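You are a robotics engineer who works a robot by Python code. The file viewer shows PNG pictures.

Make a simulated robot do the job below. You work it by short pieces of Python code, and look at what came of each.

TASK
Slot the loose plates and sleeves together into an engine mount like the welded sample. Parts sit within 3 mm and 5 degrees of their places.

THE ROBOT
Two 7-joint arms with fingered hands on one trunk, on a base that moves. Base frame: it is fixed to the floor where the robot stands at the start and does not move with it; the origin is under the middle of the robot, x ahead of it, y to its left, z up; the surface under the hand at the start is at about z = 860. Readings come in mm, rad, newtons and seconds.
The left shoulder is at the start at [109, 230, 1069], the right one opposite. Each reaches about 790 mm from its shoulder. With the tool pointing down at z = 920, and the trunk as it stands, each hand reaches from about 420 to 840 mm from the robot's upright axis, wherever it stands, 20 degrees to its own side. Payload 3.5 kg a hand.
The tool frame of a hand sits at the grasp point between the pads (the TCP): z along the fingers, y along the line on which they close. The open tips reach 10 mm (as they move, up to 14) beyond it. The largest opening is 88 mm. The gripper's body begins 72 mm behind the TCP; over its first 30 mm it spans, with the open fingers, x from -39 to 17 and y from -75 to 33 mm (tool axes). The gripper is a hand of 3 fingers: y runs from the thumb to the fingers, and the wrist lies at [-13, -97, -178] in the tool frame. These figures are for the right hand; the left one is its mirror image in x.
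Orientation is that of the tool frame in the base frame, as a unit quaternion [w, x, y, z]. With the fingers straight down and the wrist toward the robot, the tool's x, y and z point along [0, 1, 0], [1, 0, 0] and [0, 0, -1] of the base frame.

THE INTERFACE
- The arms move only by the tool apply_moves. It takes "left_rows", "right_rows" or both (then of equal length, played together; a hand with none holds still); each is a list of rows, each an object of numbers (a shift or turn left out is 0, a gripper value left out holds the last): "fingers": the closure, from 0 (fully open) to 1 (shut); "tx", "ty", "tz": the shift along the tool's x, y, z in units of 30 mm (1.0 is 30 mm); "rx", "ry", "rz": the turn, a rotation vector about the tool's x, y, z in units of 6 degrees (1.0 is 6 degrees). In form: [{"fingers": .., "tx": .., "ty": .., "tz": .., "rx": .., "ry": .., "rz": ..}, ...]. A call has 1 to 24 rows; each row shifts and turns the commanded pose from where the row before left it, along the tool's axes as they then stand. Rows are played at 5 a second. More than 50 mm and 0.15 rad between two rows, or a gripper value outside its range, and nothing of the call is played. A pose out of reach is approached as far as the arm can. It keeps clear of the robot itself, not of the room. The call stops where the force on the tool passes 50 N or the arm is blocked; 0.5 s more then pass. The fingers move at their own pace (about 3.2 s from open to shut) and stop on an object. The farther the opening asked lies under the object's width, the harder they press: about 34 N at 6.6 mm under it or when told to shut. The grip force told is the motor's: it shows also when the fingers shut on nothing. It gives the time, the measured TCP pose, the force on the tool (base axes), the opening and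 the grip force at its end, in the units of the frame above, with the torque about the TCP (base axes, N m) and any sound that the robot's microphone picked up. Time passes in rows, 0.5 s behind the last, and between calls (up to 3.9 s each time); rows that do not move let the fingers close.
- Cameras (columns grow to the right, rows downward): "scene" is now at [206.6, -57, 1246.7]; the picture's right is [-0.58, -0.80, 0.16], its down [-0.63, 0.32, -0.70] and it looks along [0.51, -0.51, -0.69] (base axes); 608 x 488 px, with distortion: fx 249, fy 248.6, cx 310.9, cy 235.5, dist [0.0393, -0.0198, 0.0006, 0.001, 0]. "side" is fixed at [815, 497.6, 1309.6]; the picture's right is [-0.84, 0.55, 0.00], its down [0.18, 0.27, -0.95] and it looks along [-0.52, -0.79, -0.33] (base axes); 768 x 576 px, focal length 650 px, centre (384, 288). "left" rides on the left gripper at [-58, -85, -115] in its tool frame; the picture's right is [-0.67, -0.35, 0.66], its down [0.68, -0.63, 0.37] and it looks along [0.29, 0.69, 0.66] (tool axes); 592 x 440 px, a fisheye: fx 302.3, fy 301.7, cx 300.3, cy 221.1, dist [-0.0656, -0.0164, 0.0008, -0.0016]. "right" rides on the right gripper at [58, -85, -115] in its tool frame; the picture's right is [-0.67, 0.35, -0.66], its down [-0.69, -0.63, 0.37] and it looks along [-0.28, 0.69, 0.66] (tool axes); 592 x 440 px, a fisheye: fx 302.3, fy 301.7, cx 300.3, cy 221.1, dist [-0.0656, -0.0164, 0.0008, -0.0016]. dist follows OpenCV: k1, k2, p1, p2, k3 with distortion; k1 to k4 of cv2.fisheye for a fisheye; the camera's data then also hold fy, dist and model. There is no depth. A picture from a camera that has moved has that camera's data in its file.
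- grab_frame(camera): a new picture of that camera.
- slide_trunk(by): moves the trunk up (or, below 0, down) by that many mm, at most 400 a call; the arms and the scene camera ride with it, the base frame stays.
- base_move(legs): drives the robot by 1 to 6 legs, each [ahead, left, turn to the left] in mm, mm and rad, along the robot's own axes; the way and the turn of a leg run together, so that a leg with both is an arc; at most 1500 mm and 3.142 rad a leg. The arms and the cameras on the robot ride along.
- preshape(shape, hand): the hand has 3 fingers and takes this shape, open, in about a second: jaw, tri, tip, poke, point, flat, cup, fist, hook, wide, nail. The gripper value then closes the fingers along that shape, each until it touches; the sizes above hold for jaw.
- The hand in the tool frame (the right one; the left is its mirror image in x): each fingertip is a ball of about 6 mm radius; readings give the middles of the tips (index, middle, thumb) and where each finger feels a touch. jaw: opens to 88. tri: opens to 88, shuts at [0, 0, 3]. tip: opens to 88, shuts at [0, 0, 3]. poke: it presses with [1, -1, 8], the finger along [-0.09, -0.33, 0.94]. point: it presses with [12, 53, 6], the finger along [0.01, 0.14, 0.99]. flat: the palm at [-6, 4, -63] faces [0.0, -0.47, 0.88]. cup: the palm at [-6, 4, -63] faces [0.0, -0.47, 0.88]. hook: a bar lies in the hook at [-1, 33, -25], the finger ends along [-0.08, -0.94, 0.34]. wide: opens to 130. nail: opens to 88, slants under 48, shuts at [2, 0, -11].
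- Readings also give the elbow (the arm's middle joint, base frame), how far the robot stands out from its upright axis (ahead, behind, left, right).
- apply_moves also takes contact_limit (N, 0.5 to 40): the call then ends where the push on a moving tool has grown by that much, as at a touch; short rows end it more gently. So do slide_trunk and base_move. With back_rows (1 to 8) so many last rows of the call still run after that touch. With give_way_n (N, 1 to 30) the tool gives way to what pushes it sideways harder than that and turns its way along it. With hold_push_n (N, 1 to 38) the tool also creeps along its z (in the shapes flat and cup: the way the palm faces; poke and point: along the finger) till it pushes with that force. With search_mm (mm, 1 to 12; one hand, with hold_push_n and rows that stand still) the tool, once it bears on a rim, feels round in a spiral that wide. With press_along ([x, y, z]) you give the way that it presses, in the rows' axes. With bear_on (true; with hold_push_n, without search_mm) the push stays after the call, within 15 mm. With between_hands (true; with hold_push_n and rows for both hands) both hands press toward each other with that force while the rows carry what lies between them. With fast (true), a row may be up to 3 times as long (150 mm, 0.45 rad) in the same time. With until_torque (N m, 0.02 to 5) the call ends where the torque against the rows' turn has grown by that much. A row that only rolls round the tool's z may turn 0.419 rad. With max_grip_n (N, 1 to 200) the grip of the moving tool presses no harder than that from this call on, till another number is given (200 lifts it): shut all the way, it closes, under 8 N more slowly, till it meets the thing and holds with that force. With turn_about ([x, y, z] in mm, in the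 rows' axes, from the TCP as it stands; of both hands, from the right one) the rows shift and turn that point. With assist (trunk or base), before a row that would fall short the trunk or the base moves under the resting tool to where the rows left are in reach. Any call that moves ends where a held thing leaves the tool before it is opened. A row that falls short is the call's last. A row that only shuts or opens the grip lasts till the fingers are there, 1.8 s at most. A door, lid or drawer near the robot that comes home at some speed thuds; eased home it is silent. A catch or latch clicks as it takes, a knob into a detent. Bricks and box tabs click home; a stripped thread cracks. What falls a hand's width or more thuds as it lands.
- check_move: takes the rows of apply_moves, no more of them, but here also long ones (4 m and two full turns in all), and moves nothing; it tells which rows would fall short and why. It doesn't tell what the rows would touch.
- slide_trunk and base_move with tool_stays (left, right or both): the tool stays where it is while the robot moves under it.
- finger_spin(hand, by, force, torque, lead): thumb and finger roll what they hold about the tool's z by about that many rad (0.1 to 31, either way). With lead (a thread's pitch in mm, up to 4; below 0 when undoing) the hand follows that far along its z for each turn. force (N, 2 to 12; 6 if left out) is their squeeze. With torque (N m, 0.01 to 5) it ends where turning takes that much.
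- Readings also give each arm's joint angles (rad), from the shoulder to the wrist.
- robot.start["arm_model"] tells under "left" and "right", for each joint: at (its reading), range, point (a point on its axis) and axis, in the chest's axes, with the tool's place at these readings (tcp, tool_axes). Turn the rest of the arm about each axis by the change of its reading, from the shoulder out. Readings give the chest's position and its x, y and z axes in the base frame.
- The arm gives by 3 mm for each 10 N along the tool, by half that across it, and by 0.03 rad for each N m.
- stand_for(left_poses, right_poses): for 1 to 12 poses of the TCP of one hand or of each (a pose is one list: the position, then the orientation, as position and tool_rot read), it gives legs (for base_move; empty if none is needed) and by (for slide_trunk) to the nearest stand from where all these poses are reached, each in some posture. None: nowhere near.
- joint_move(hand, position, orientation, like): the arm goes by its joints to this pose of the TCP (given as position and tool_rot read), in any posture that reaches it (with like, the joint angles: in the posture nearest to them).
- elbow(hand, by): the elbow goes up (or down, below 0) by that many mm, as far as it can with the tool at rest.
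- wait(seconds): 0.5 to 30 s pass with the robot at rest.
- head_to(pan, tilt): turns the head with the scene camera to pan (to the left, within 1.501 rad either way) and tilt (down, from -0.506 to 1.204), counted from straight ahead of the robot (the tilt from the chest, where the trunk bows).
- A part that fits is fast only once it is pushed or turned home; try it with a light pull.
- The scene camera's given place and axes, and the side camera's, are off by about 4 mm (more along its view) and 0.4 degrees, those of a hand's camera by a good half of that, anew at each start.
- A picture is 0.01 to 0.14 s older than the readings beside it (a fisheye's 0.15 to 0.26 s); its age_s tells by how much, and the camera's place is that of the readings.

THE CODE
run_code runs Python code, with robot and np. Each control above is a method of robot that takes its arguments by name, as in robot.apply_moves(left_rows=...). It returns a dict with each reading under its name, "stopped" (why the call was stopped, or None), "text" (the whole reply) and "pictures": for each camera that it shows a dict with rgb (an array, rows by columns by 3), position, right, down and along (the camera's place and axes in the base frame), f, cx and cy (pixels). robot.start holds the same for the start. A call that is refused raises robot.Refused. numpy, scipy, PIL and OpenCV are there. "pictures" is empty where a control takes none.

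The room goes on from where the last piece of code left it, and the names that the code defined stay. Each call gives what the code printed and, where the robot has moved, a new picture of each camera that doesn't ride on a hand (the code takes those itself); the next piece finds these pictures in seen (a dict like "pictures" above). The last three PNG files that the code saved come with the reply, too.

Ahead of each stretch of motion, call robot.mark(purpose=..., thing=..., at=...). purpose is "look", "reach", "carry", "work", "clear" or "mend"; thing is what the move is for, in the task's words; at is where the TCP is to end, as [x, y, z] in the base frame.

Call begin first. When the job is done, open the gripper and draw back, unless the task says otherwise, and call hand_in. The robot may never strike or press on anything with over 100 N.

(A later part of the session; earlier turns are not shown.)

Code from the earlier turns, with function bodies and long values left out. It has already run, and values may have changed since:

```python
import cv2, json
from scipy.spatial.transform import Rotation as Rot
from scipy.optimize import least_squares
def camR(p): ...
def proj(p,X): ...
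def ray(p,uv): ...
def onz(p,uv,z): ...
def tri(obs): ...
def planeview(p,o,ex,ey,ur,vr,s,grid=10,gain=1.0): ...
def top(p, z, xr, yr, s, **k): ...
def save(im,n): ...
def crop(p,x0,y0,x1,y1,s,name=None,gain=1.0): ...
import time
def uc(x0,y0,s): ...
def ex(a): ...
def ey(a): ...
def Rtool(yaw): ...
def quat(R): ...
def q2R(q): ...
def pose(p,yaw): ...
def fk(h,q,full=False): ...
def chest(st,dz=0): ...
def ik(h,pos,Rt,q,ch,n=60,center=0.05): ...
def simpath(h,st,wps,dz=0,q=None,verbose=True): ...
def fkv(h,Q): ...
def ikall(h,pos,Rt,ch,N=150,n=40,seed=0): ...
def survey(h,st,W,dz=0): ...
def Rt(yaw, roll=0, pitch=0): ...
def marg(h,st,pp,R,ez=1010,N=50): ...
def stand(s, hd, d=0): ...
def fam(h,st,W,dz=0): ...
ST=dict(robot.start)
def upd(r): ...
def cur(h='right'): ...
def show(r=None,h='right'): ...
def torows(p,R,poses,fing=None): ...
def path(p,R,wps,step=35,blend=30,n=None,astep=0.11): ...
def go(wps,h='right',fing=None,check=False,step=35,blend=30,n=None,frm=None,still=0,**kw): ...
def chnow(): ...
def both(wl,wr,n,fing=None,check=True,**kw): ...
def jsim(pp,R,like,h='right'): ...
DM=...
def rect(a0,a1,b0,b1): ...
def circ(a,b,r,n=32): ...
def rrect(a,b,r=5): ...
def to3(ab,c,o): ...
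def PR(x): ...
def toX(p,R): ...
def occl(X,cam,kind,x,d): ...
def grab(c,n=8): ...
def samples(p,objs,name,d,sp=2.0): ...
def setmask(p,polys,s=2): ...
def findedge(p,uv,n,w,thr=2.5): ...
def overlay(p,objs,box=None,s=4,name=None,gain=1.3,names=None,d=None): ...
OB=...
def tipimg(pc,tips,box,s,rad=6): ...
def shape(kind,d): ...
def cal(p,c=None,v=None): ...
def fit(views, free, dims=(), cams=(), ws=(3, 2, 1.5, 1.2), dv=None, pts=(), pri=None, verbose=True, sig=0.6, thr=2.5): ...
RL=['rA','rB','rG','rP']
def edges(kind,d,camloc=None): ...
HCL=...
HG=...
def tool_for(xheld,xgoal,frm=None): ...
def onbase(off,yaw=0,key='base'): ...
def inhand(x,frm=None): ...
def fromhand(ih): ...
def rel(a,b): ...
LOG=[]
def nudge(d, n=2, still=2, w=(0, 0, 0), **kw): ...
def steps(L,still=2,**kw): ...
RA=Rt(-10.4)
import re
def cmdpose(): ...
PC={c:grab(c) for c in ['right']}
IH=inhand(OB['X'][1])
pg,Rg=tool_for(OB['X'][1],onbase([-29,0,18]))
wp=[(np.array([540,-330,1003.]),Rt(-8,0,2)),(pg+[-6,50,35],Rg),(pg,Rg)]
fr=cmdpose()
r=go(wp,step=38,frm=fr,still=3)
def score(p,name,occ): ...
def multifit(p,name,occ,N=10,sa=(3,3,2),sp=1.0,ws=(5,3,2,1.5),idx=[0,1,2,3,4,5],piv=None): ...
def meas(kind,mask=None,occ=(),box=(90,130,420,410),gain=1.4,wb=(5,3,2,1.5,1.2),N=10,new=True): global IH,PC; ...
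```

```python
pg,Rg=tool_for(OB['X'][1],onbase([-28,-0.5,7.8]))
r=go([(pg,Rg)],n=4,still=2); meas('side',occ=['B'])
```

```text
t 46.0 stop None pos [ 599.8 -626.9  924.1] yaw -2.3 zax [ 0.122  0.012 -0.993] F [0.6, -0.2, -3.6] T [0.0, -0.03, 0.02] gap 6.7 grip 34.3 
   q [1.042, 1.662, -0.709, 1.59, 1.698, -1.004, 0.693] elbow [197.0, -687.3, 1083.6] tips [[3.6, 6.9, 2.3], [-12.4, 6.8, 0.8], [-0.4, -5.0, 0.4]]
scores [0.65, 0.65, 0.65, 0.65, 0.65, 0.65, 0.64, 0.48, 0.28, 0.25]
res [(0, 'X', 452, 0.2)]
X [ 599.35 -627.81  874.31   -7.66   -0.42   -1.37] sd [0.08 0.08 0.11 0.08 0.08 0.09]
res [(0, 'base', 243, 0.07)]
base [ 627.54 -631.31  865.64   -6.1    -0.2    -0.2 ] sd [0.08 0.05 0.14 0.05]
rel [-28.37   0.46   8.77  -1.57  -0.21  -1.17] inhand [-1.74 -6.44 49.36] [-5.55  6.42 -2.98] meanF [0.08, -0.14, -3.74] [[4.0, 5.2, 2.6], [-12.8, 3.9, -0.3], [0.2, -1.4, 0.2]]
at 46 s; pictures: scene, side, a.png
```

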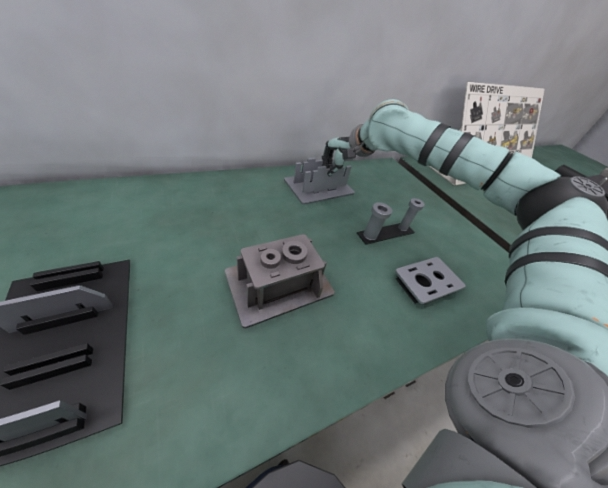

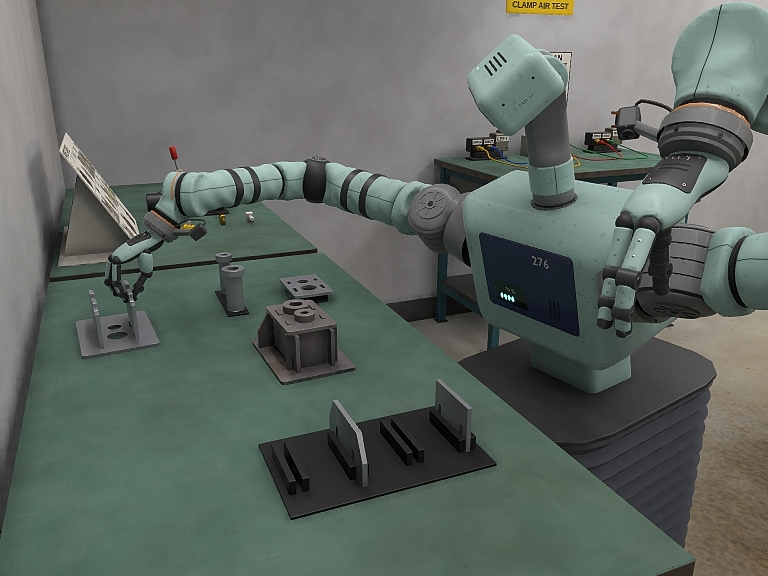

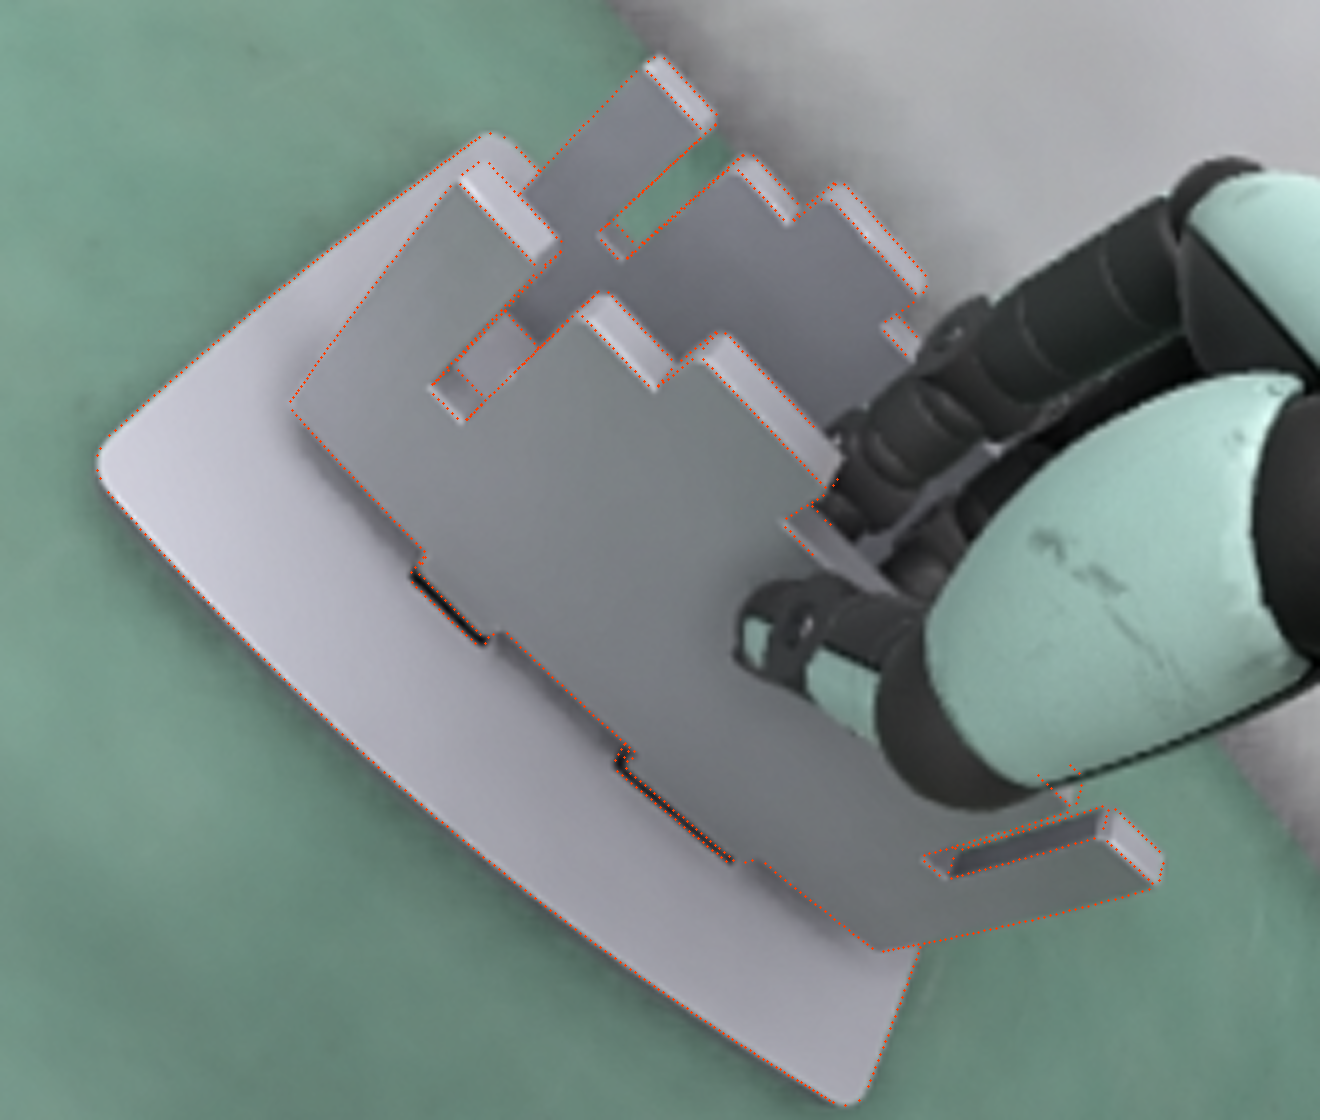

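```python
robot.mark(purpose='work',thing='second side plate into the base plate slots',at=[600,-628,914])
def via(offs,still=2,yaw=0,**kw):
    p,R=cur(); ps=[tool_for(OB['X'][1],onbase(o,yaw)) for o in offs]
    r=upd(robot.apply_moves(right_rows=torows(p,R,ps+[ps[-1]]*still),**kw)); show()
    for k in r:
        if 'sound' in k or 'heard' in k: print(k,r[k])
    return r
r=via([[-28,0,8.2],[-28,0,7.2],[-28,0,5.7],[-28,0,4.0]],yaw=0.2); meas('side',occ=['B'])
```

```text
t 47.2 stop None pos [ 601.5 -629.   922.4] yaw -0.8 zax [ 0.119  0.033 -0.992] F [-0.4, -0.2, -3.1] T [-0.02, 0.02, 0.02] gap 6.7 grip 34.5 
   q [1.025, 1.653, -0.7, 1.555, 1.752, -0.977, 0.609] elbow [193.8, -690.4, 1081.0] tips [[3.6, 6.9, 2.3], [-12.4, 6.8, 0.8], [-0.4, -5.0, 0.4]]
scores [0.61, 0.61, 0.61, 0.61, 0.61, 0.61, 0.6, 0.3, 0.28, 0.24]
res [(0, 'X', 437, 0.22)]
X [ 600.33 -629.91  871.68   -6.14   -0.03   -0.42] sd [0.09 0.08 0.12 0.09 0.09 0.09]
res [(0, 'base', 246, 0.06)]
base [ 627.3  -632.52  868.09   -6.12   -0.2    -0.2 ] sd [0.07 0.05 0.13 0.04]
rel [-27.09  -0.3    3.68  -0.02   0.17  -0.22] inhand [-2.67 -7.15 50.16] [-5.64  6.55 -3.05] meanF [0.14, -0.01, -3.65] [[4.0, 4.3, 3.2], [-12.2, 2.7, -0.1], [-0.9, -1.5, 0.1]]
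at 47 s; pictures: scene, side, a.png
```

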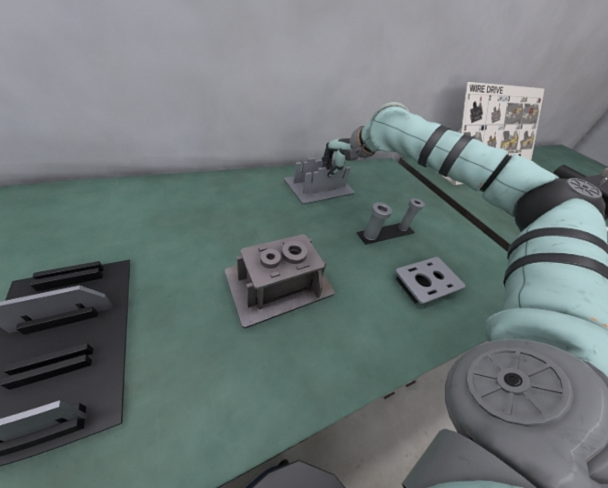

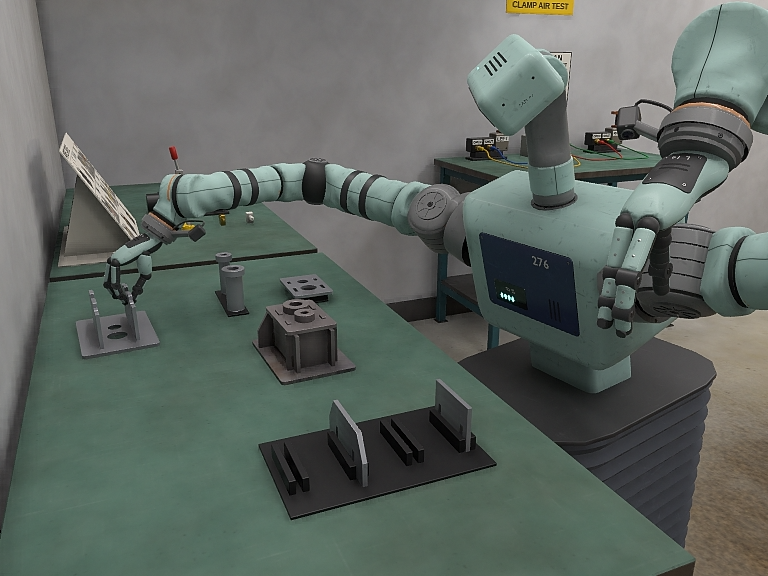

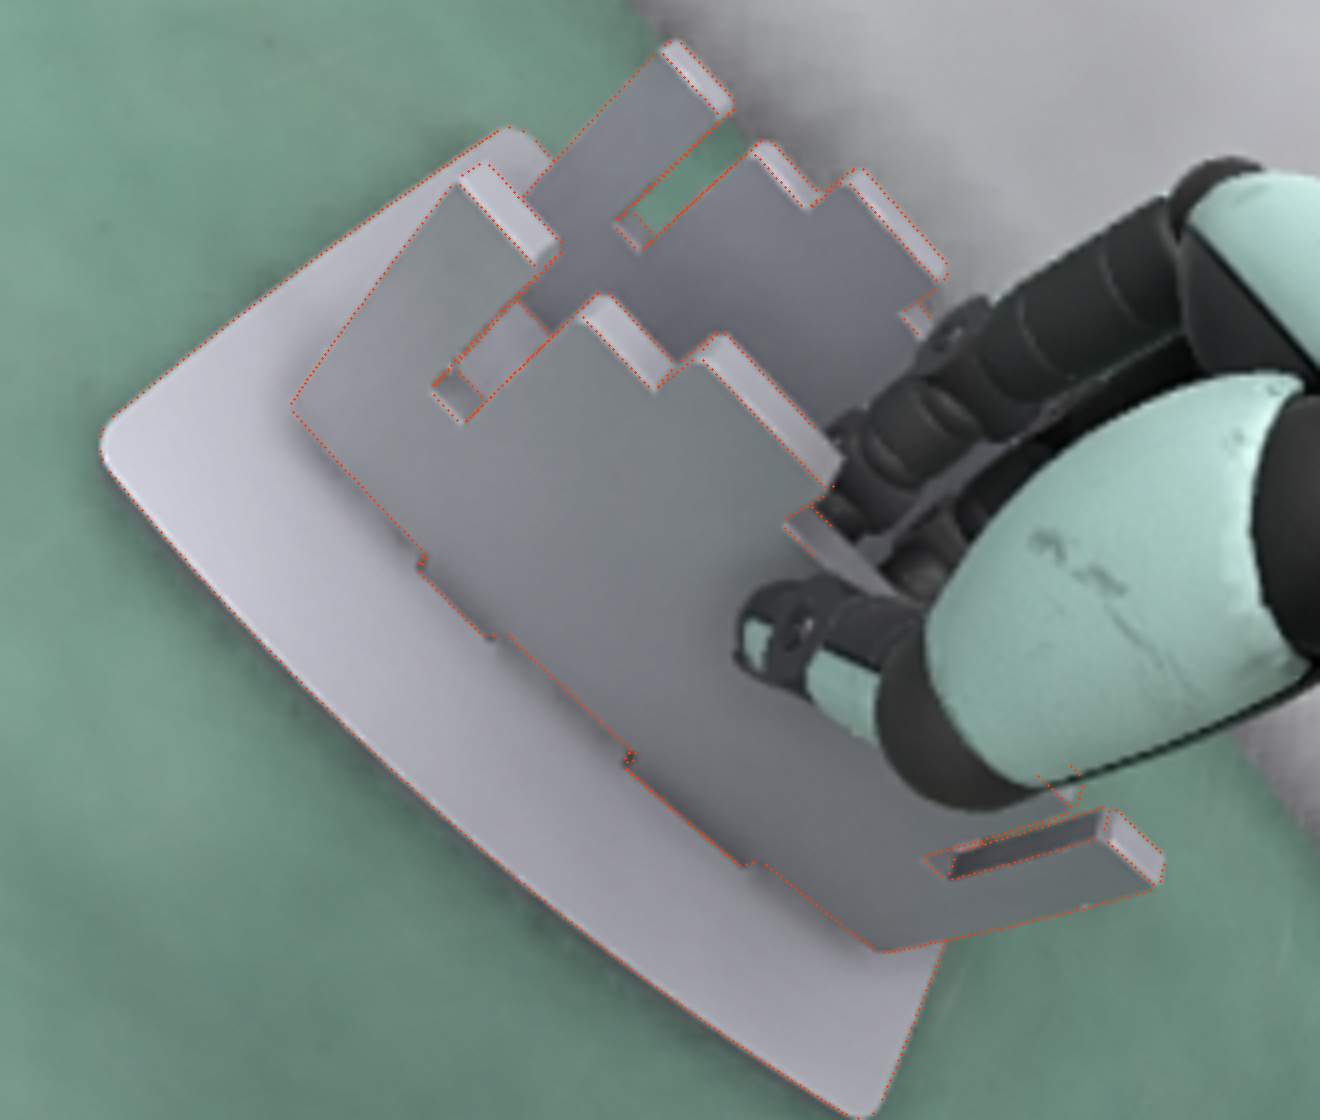

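```python
r=steps([[-0.3,0.1,-1.0],[-0.1,0.1,-1.4],[0,0,-1.4],[0,0,-1.2],[0,0,-1.0],[0,0,-0.8]],contact_limit=10); meas('side',occ=['B'])
```

```text
t 49.0 stop None pos [ 600.4 -628.   916.8] yaw -0.7 zax [ 0.123  0.035 -0.992] F [0.1, -3.6, 3.6] T [-0.03, -0.01, -0.04] gap 6.6 grip 33.9 
   q [1.012, 1.653, -0.702, 1.562, 1.737, -0.96, 0.614] elbow [196.6, -687.2, 1079.1] tips [[3.6, 6.9, 2.3], [-12.4, 6.8, 0.8], [-0.4, -5.0, 0.4]]
scores [0.6, 0.6, 0.6, 0.6, 0.59, 0.59, 0.59, 0.59, 0.29, 0.27]
res [(0, 'X', 362, 0.29)]
X [ 599.37 -629.1   867.34   -5.69   -0.37   -0.04] sd [0.18 0.09 0.13 0.1  0.2  0.09]
res [(0, 'base', 245, 0.05)]
base [ 626.88 -631.99  867.52   -6.07   -0.2    -0.2 ] sd [0.07 0.05 0.13 0.04]
rel [-27.67  -0.04  -0.08   0.38  -0.17   0.16] inhand [-2.88 -7.07 48.89] [-5.27  6.47 -2.73] meanF [0.37, -3.28, 3.62] [[3.6, 4.7, 1.9], [-11.6, 4.2, 0.6], [-1.0, -1.3, -0.7]]
at 49 s; pictures: scene, side, a.png
```

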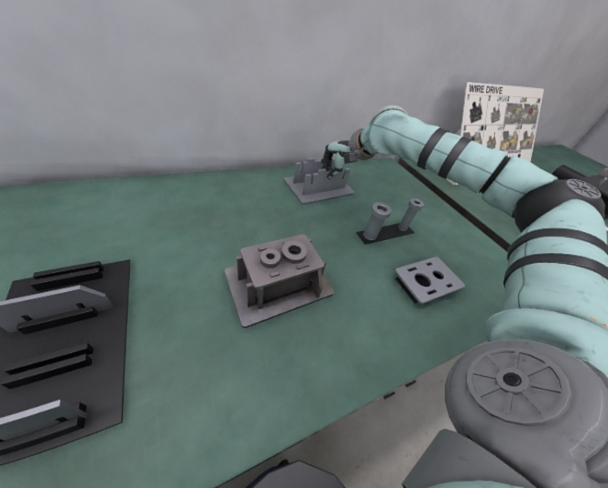

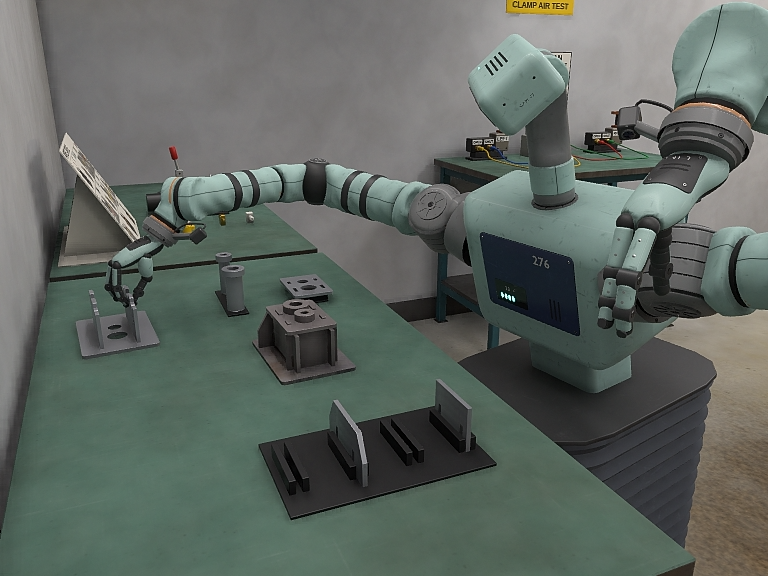

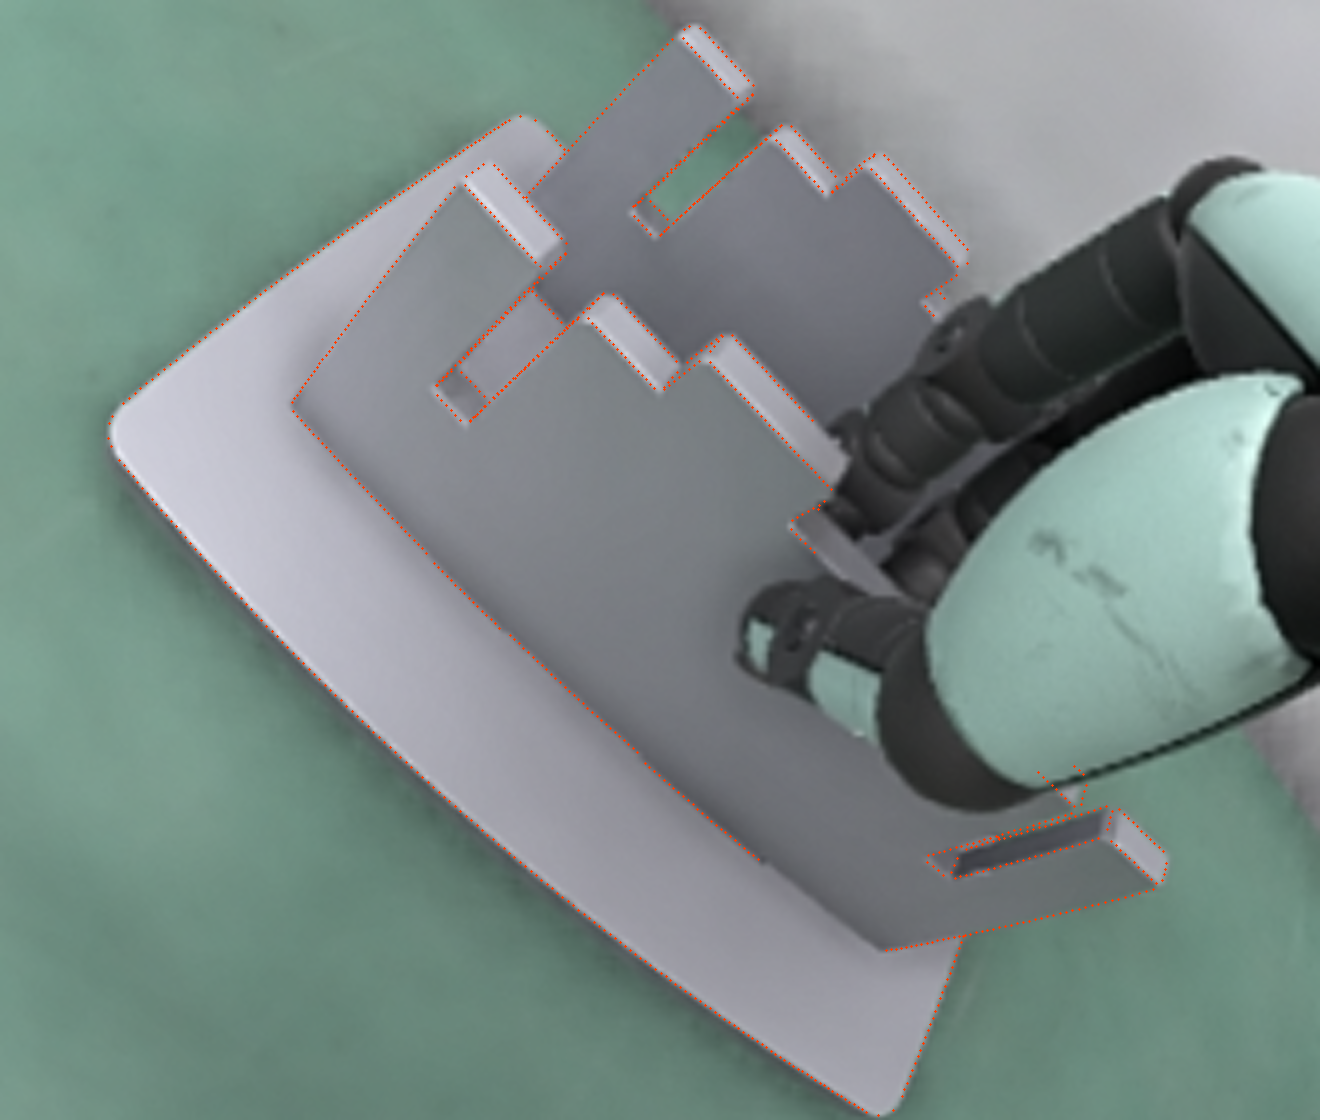

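```python
robot.mark(purpose='clear',thing='second side plate',at=[600,-628,965])
r=upd(robot.apply_moves(right_rows=[{'fingers':0.75}])); show()
p,R=cur()
r=go([(p+[0,0,50],R)],step=16,still=1)
PC={c:grab(c) for c in ['right','scene','side']}; LOG.append(PC); setmask(PC['right'],HCL)
OB['A'][1]=onbase([-28,0,0]); OB['B'][1]=onbase([28,0,0])
fit([(PC['right'],['A','B','base'],[])],{'A':[0,1,2,3,4,5],'B':[0,1,2,3,4,5],'base':[0,1,2,3]},ws=(5,3,2,1.5)); print(rel('A','base').round(2),rel('B','base').round(2))
overlay(PC['right'],{k:OB[k] for k in ['A','B','base']},(90,160,390,420),4,'a.png')
def cmdpose():
    p,R=cur()
    def tp(d):
        t=robot.check_move(right_rows=[dict(tx=d[0]/30,ty=d[1]/30,tz=d[2]/30)])['text']
        return np.array(json.loads(re.search(r'right fingertips[^\[]*(\[\[.*\]\])',t).group(1))).mean(0)
    A=np.array([tp(700*e) for e in np.eye(3)]); B=np.array([tp(-700*e) for e in np.eye(3)])
    u,s,vt=np.linalg.svd((A-B).T); Rc=u@vt; pc=(A+B).mean(0)/2-Rc@np.mean(ST['right_fingertips'],0)
    print('cmd offset',(pc-p).round(1),Rot.from_matrix(Rc@R.T).as_rotvec(degrees=True).round(2),s.round()); return pc,Rc
t0=time.time(); fr=cmdpose(); print(time.time()-t0)
gP=np.array([347.7,-54.0,914.])+0.7*ex(-10.4)
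wp=[(gP-ey(-10.4)*110+[15,0,68],RA),(gP-ey(-10.4)*5+[0,0,50],RA),(gP,RA)]
r=go(wp,check=True,step=38,frm=fr)
r=go(wp+[(gP+[0,0,80],RA),([520,-330,1010],Rt(-40)),([622,-682,990],Rt(-96,0,4)),([622,-682,916],Rt(-96,0,4))],check=True,n=24,frm=fr)
```

```text
t 51.8 stop None pos [ 601.3 -628.9  916. ] yaw -0.7 zax [ 0.12   0.035 -0.992] F [-0.4, 0.4, 0.3] T [-0.03, 0.03, -0.01] gap 22.6 grip 0.0 
   q [1.016, 1.651, -0.702, 1.559, 1.742, -0.967, 0.609] elbow [196.6, -687.2, 1079.1] tips [[5.1, 16.8, 3.6], [-9.0, 16.5, 3.0], [-1.0, -18.2, 2.3]]
t 53.4 stop None pos [ 600.4 -627.3  963.6] yaw -0.5 zax [ 0.12   0.035 -0.992] F [0.5, 0.0, 0.6] T [0.01, 0.01, 0.02] gap 22.6 grip 0.1 
   q [1.105, 1.665, -0.67, 1.534, 1.827, -1.107, 0.62] elbow [195.1, -686.9, 1091.8] tips [[5.1, 16.8, 3.6], [-9.0, 16.5, 3.0], [-1.0, -18.2, 2.3]]
res [(0, 'A', 335, 0.15), (0, 'B', 177, 0.24), (0, 'base', 218, 0.03)]
A [ 599.57 -627.84  867.39   -5.75   -0.12   -0.12] sd [0.11 0.12 0.22 0.1  0.1  0.13]
B [ 653.77 -633.92  869.59   -6.99   -0.85   -0.7 ] sd [0.96 0.21 1.09 0.41 0.36 0.32]
base [ 626.98 -630.73  867.79   -6.11   -0.2    -0.2 ] sd [0.08 0.06 0.18 0.05]
[-27.57  -0.04  -0.3    0.36   0.08   0.08] [26.98 -0.33  1.71 -0.88 -0.64 -0.51]
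cmd offset [-0.3 -1.   0. ] [ 0.06 -0.01  0.02] [1400. 1400. 1400.]
7.080968856811523
21 every row is in reach
right fingertips at the last pose, as now bent (base frame): [[366.0, -52.0, 911.0], [363.0, -66.0, 911.0], [330.0, -52.0, 912.0]]
24 every row is in reach
right fingertips at the last pose, as now bent (base frame): [[625.0, -699.0, 913.0], [611.0, -698.0, 913.0], [623.0, -664.0, 912.0]]
at 53 s; pictures: scene, side, a.png
```

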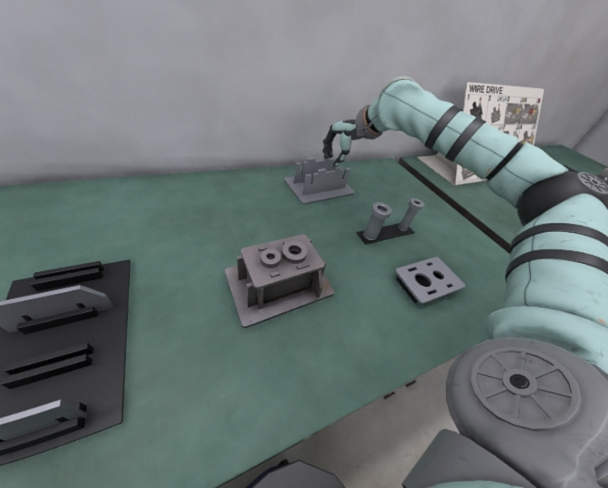

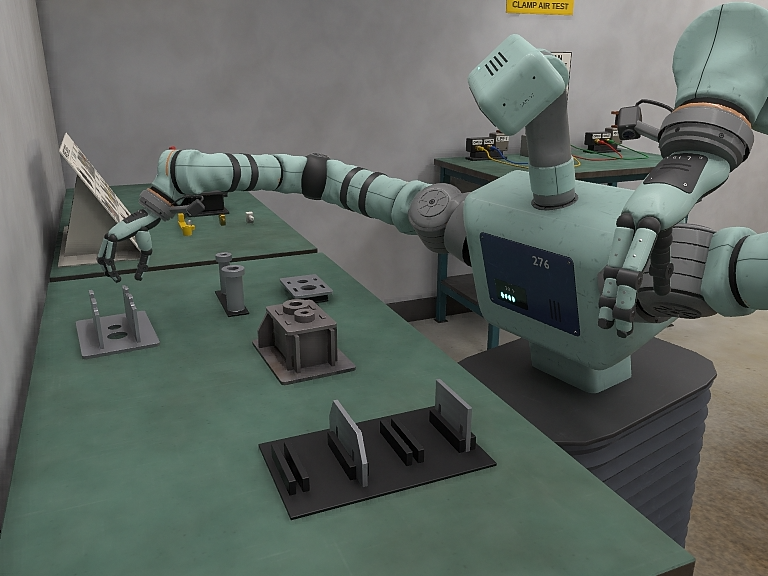

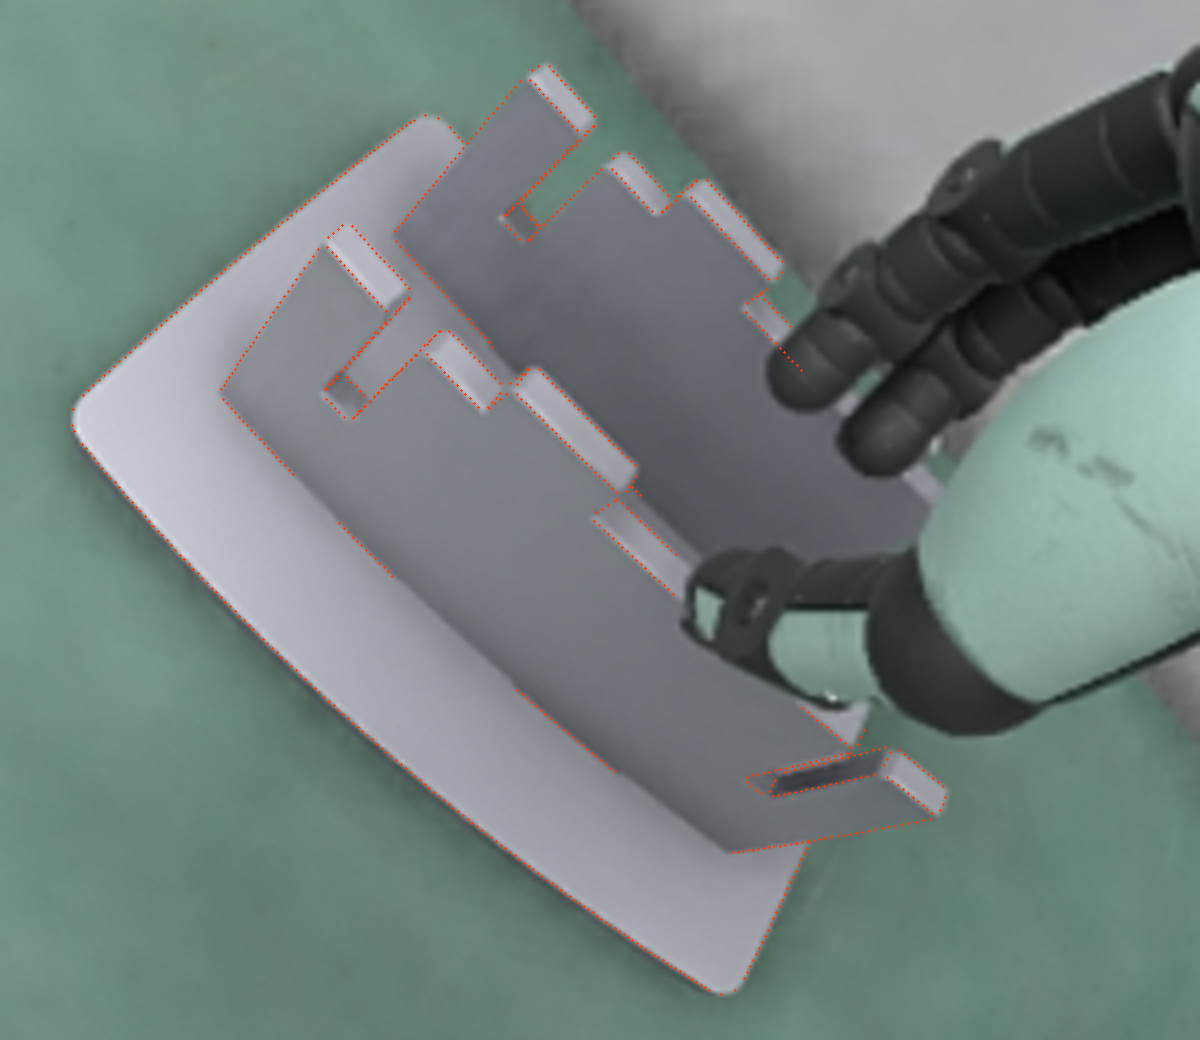

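```python
RELS={'A':np.array([-27.8,0,0,0.35,0,0]),'B':np.array([28.1,0,0,-0.35,0,0])}
def attach():
    o,Rb=PR(OB['base'][1])
    for k,x in RELS.items(): a,Ra=PR(x); OB[k][1][:]=toX(o+Rb@a,Rb@Ra)
OB['base'][1]=np.array([627.3,-631.6,867.0,-6.1,-0.2,-0.2]); attach()
wp=[(np.array([480,-400,1000.]),Rt(-6))]+wp
robot.mark(purpose='reach',thing='plain cross plate in the rack',at=list(gP))
r=go(wp,step=38,frm=fr,still=2)
PC={c:grab(c) for c in ['right','scene','side']}; LOG.append(PC); setmask(PC['right'],HCL)
fit([(PC['right'],['P'],RL)],{'P':[0,1,2,3]},ws=(6,4,3,2,1.5))
print(inhand(OB['P'][1])[0])
overlay(PC['right'],{k:OB[k] for k in ['G','P']},(100,100,420,400),4,'a.png')
```

```text
t 58.6 stop None pos [345.6 -54.7 914.8] yaw -10.3 zax [-0.002 -0.001 -1.   ] F [0.3, 0.2, 0.1] T [-0.02, 0.01, 0.0] gap 22.6 grip 0.1 
   q [2.447, 0.297, -1.597, 1.936, 2.087, -1.813, 2.915] elbow [331.5, -297.9, 1219.8] tips [[5.1, 16.8, 3.6], [-9.0, 16.5, 3.0], [-1.0, -18.2, 2.3]]
res [(0, 'P', 136, 0.12)]
P [345.56 -55.08 864.46 -10.33   0.     0.  ] sd [0.62 0.27 0.79 0.29]
[-0.30057827  0.09470647 50.33656309]
at 59 s; pictures: scene, side, a.png
```

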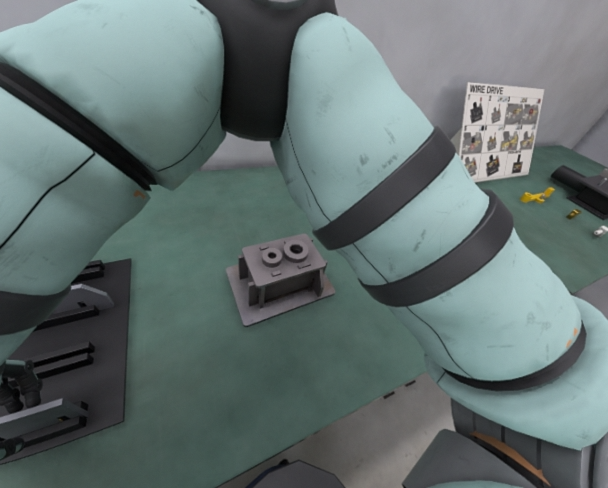

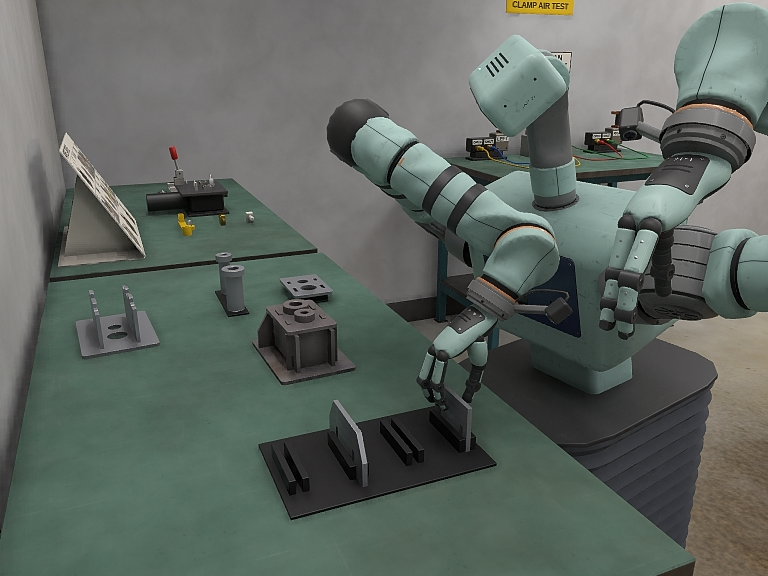

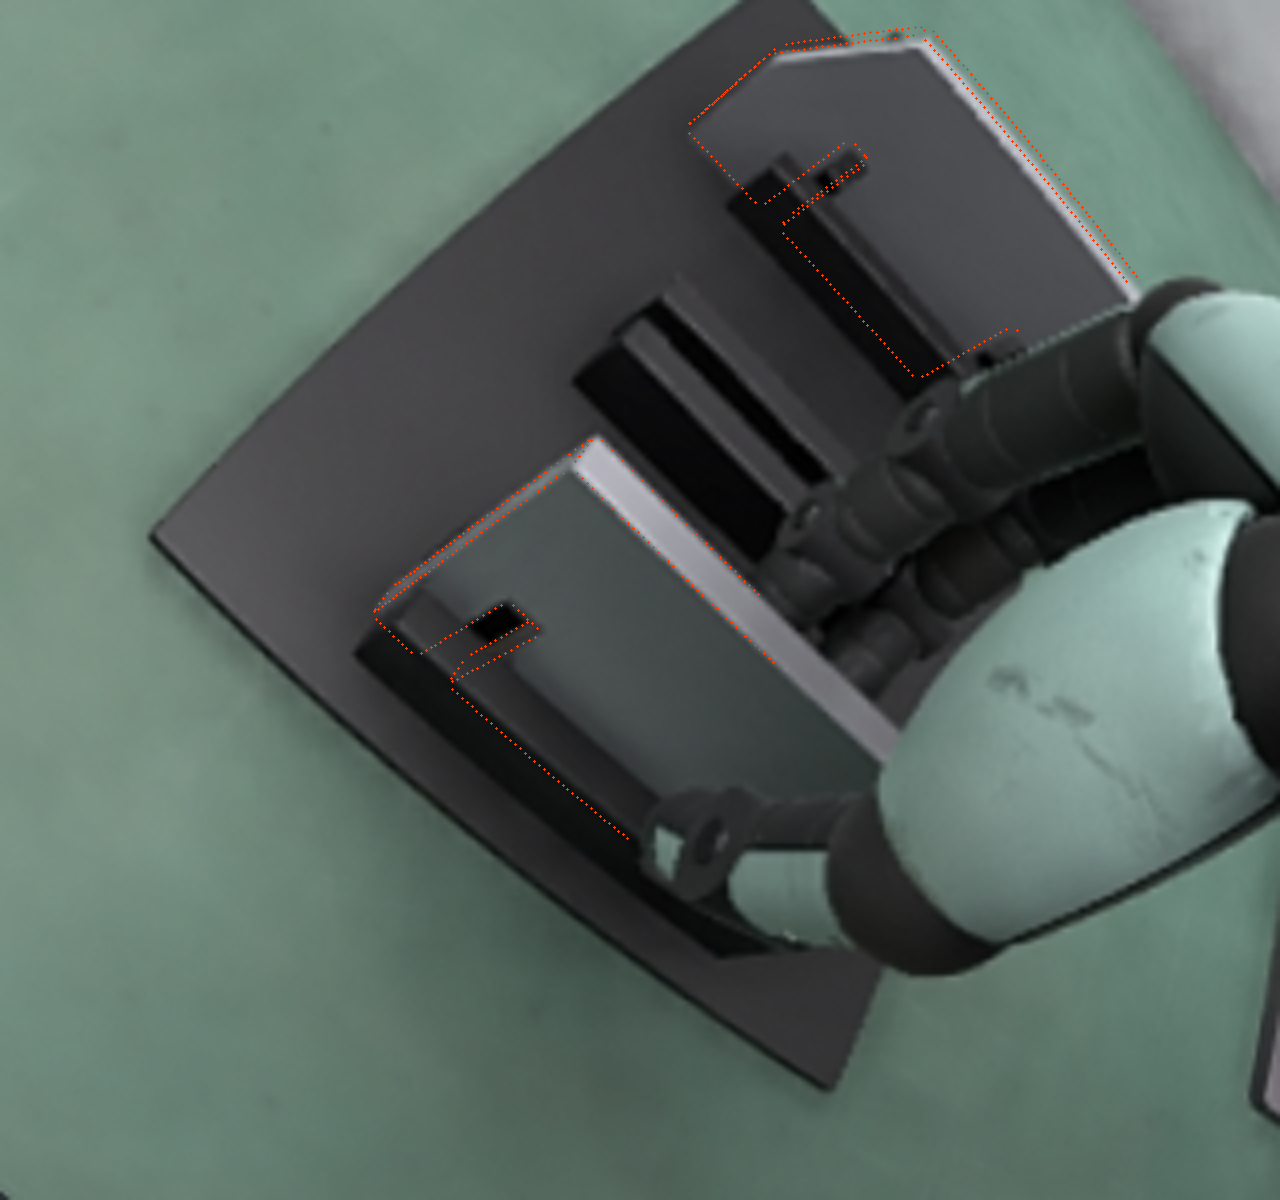

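```python
r=upd(robot.apply_moves(right_rows=[{'ty':0.7/30,'fingers':1.0},{'fingers':1.0},{},{},{}])); show(); print(r.get('right_touch'))
IH=inhand(OB['P'][1])
assert ST['right_grip_force']>20 and len(r.get('right_touch'))==3
robot.mark(purpose='carry',thing='plain cross plate',at=[622,-682,917])
r=upd(robot.apply_moves(right_rows=[{'tz':-d/30} for d in (4,10,16,18,12)]+[{}])); show(); print(r.get('right_touch'))
PC={c:grab(c) for c in ['right','side','scene']}; setmask(PC['right'],HG)
OB['X']=['plain',fromhand(IH)]
multifit(PC['right'],'X',[]); IH=inhand(OB['X'][1]); print(IH[0])
overlay(PC['right'],{'X':OB['X']},(160,180,400,380),5,'a.png',gain=1.6)
```

```text
t 61.0 stop None pos [347.9 -54.6 912.6] yaw -10.3 zax [ 0.  0. -1.] F [3.3, -0.2, 0.4] T [0.04, -0.08, -0.01] gap 0.2 grip 34.1 
   q [2.445, 0.297, -1.599, 1.93, 2.082, -1.813, 2.909] elbow [332.9, -294.6, 1219.2] tips [[5.0, 4.9, 4.4], [-10.6, 5.4, 1.8], [-0.5, -7.2, 2.3]]
[[5.0, 2.2, 4.2], [-10.6, 2.1, 2.6], [0.0, -3.5, 2.0]]
t 62.4 stop None pos [347.7 -54.5 973.2] yaw -10.3 zax [-0.002 -0.001 -1.   ] F [-0.3, -0.3, -2.2] T [-0.03, -0.01, 0.03] gap 0.2 grip 33.8 
   q [2.546, 0.375, -1.538, 1.892, 2.225, -1.848, 2.812] elbow [314.3, -311.7, 1249.3] tips [[5.0, 4.9, 4.4], [-10.5, 4.9, 1.9], [-0.5, -7.2, 2.3]]
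[[4.7, 1.5, 3.0], [-10.8, 1.8, 1.4], [0.5, -4.1, 2.1]]
scores [0.54, 0.4, 0.32, 0.3, 0.29, 0.29, 0.28, 0.28, 0.27, 0.23]
res [(0, 'X', 236, 0.18)]
X [338.78 -55.82 927.32  -9.48   6.79  -2.23] sd [0.16 0.15 0.37 0.21 0.18 0.15]
[-2.82687537 -8.48132985 45.89703985]
at 62 s; pictures: scene, side, a.png
```

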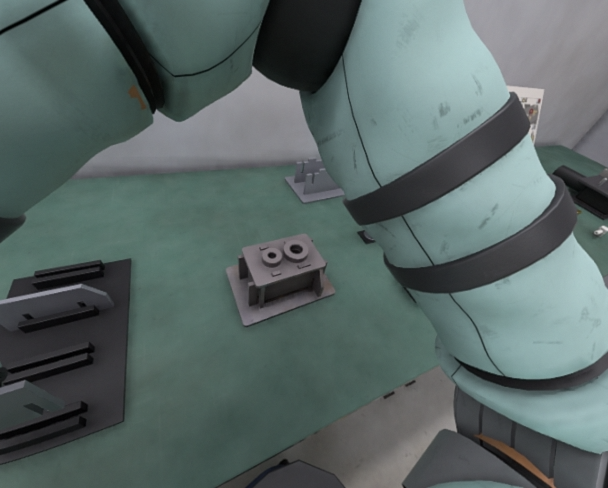

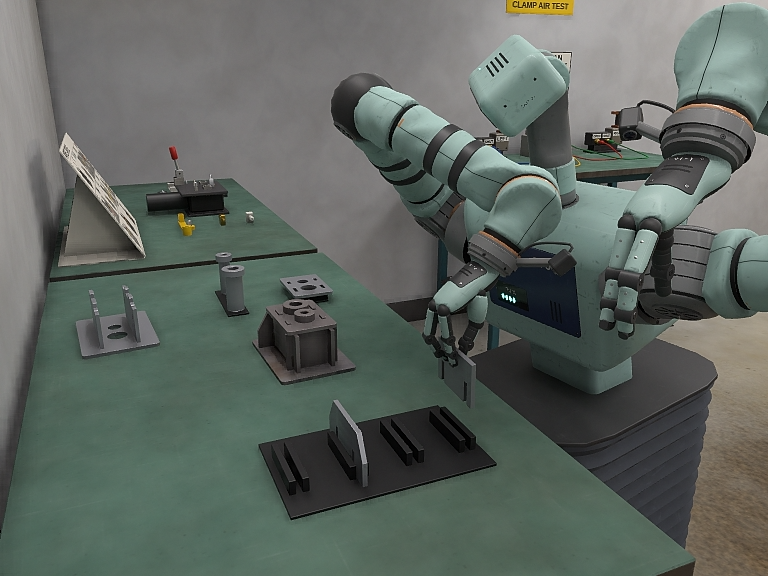

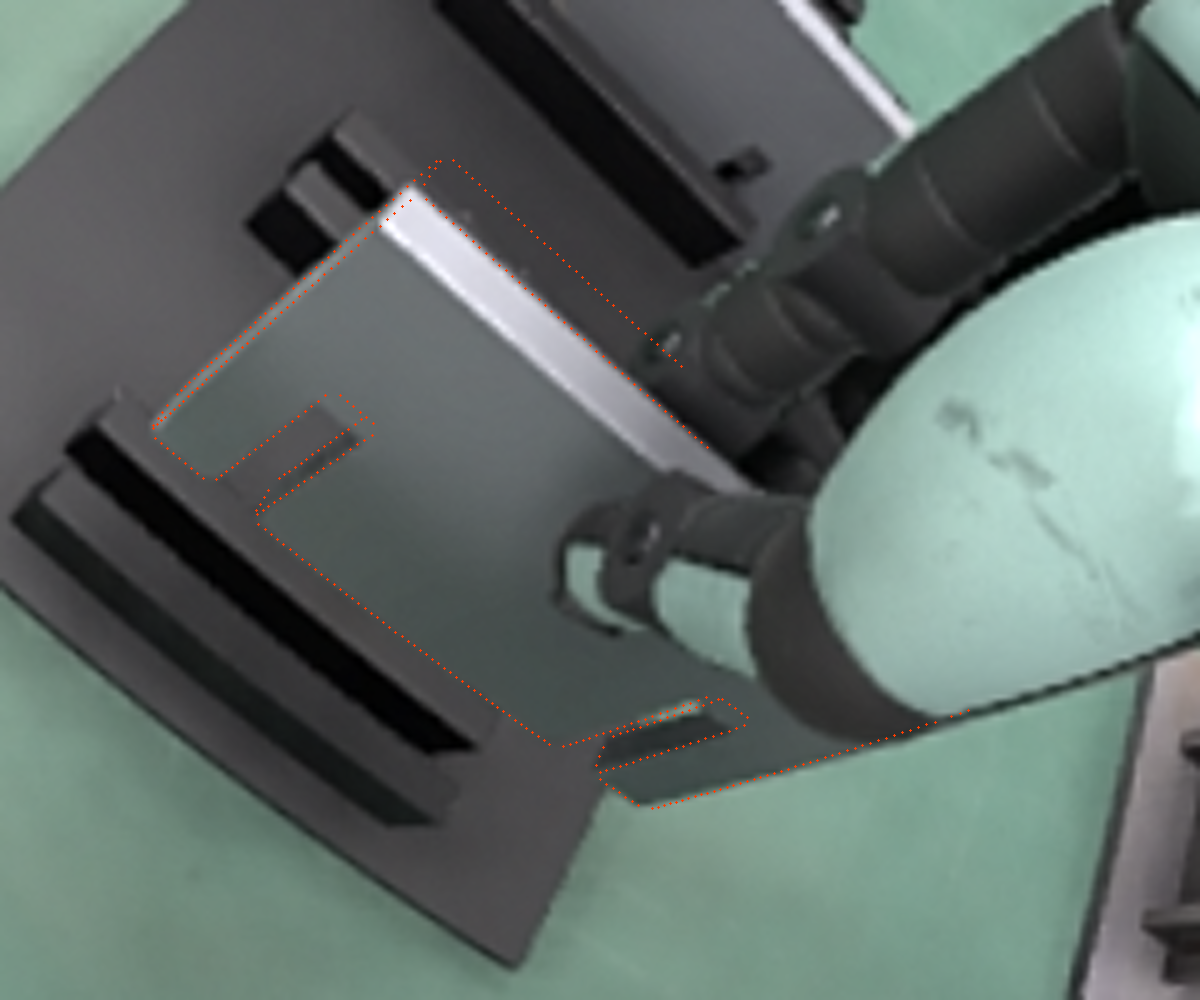

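```python
def pnp(p,name,L,U):
    q=cal(p); x0=OB[name][1].copy()
    def f(x):
        o,R=PR(x); return np.r_[(proj(q,np.array(L,float)@R.T+o)-np.array(U)).ravel(),(x-x0)/20]
    s=least_squares(f,x0); OB[name][1][:]=s.x; print('pnp',s.x.round(2),s.fun[:-6].round(1))
u=uc(160,180,5)
pnp(PC['right'],'X',[[-3,41,60],[3,41,60],[-3,41,0],[-3,-41,0],[-3,24.7,30.4]],[u(380,222),u(413,186),u(155,432),u(648,807),u(358,440)])
fit([(PC['right'],['X'],[])],{'X':[0,1,2,3,4,5]},ws=(2,1.5,1.2),thr=1.5)
print(score(PC['right'],'X',[]))
fit([(PC['right'],['X'],[])],{'X':[0,1,2,3,4,5]},dims=['cw','cd','csw'],ws=(1.5,1.2),thr=1.5)
IH=inhand(OB['X'][1]); print(IH[0])
overlay(PC['right'],{'X':OB['X']},(160,180,400,380),5,'a.png',gain=1.6)
overlay(PC['side'],{'X':OB['X']},(415,320,505,420),8,'b.png',gain=1.6)
```

```text
pnp [340.72 -57.54 923.98 -10.16   1.95  -3.68] [-0.2  0.3 -0.6 -0.7 -0.2 -0.1 -0.6  0.   1.6  0.5]
res [(0, 'X', 283, 0.18)]
X [340.63 -57.29 922.93 -10.25   2.61  -3.67] sd [0.16 0.16 0.32 0.19 0.15 0.14]
0.664777504920823
res [(0, 'X', 285, 0.17)]
{'cw': 40.81, 'cd': 30.74, 'csw': 6.96}
X [340.65 -57.19 922.84 -10.23   2.61  -3.51] sd [0.2  0.24 0.44 0.18 0.18 0.15]
[-3.82756947 -6.38756114 50.3772385 ]
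at 62 s; pictures: a.png, b.png
```

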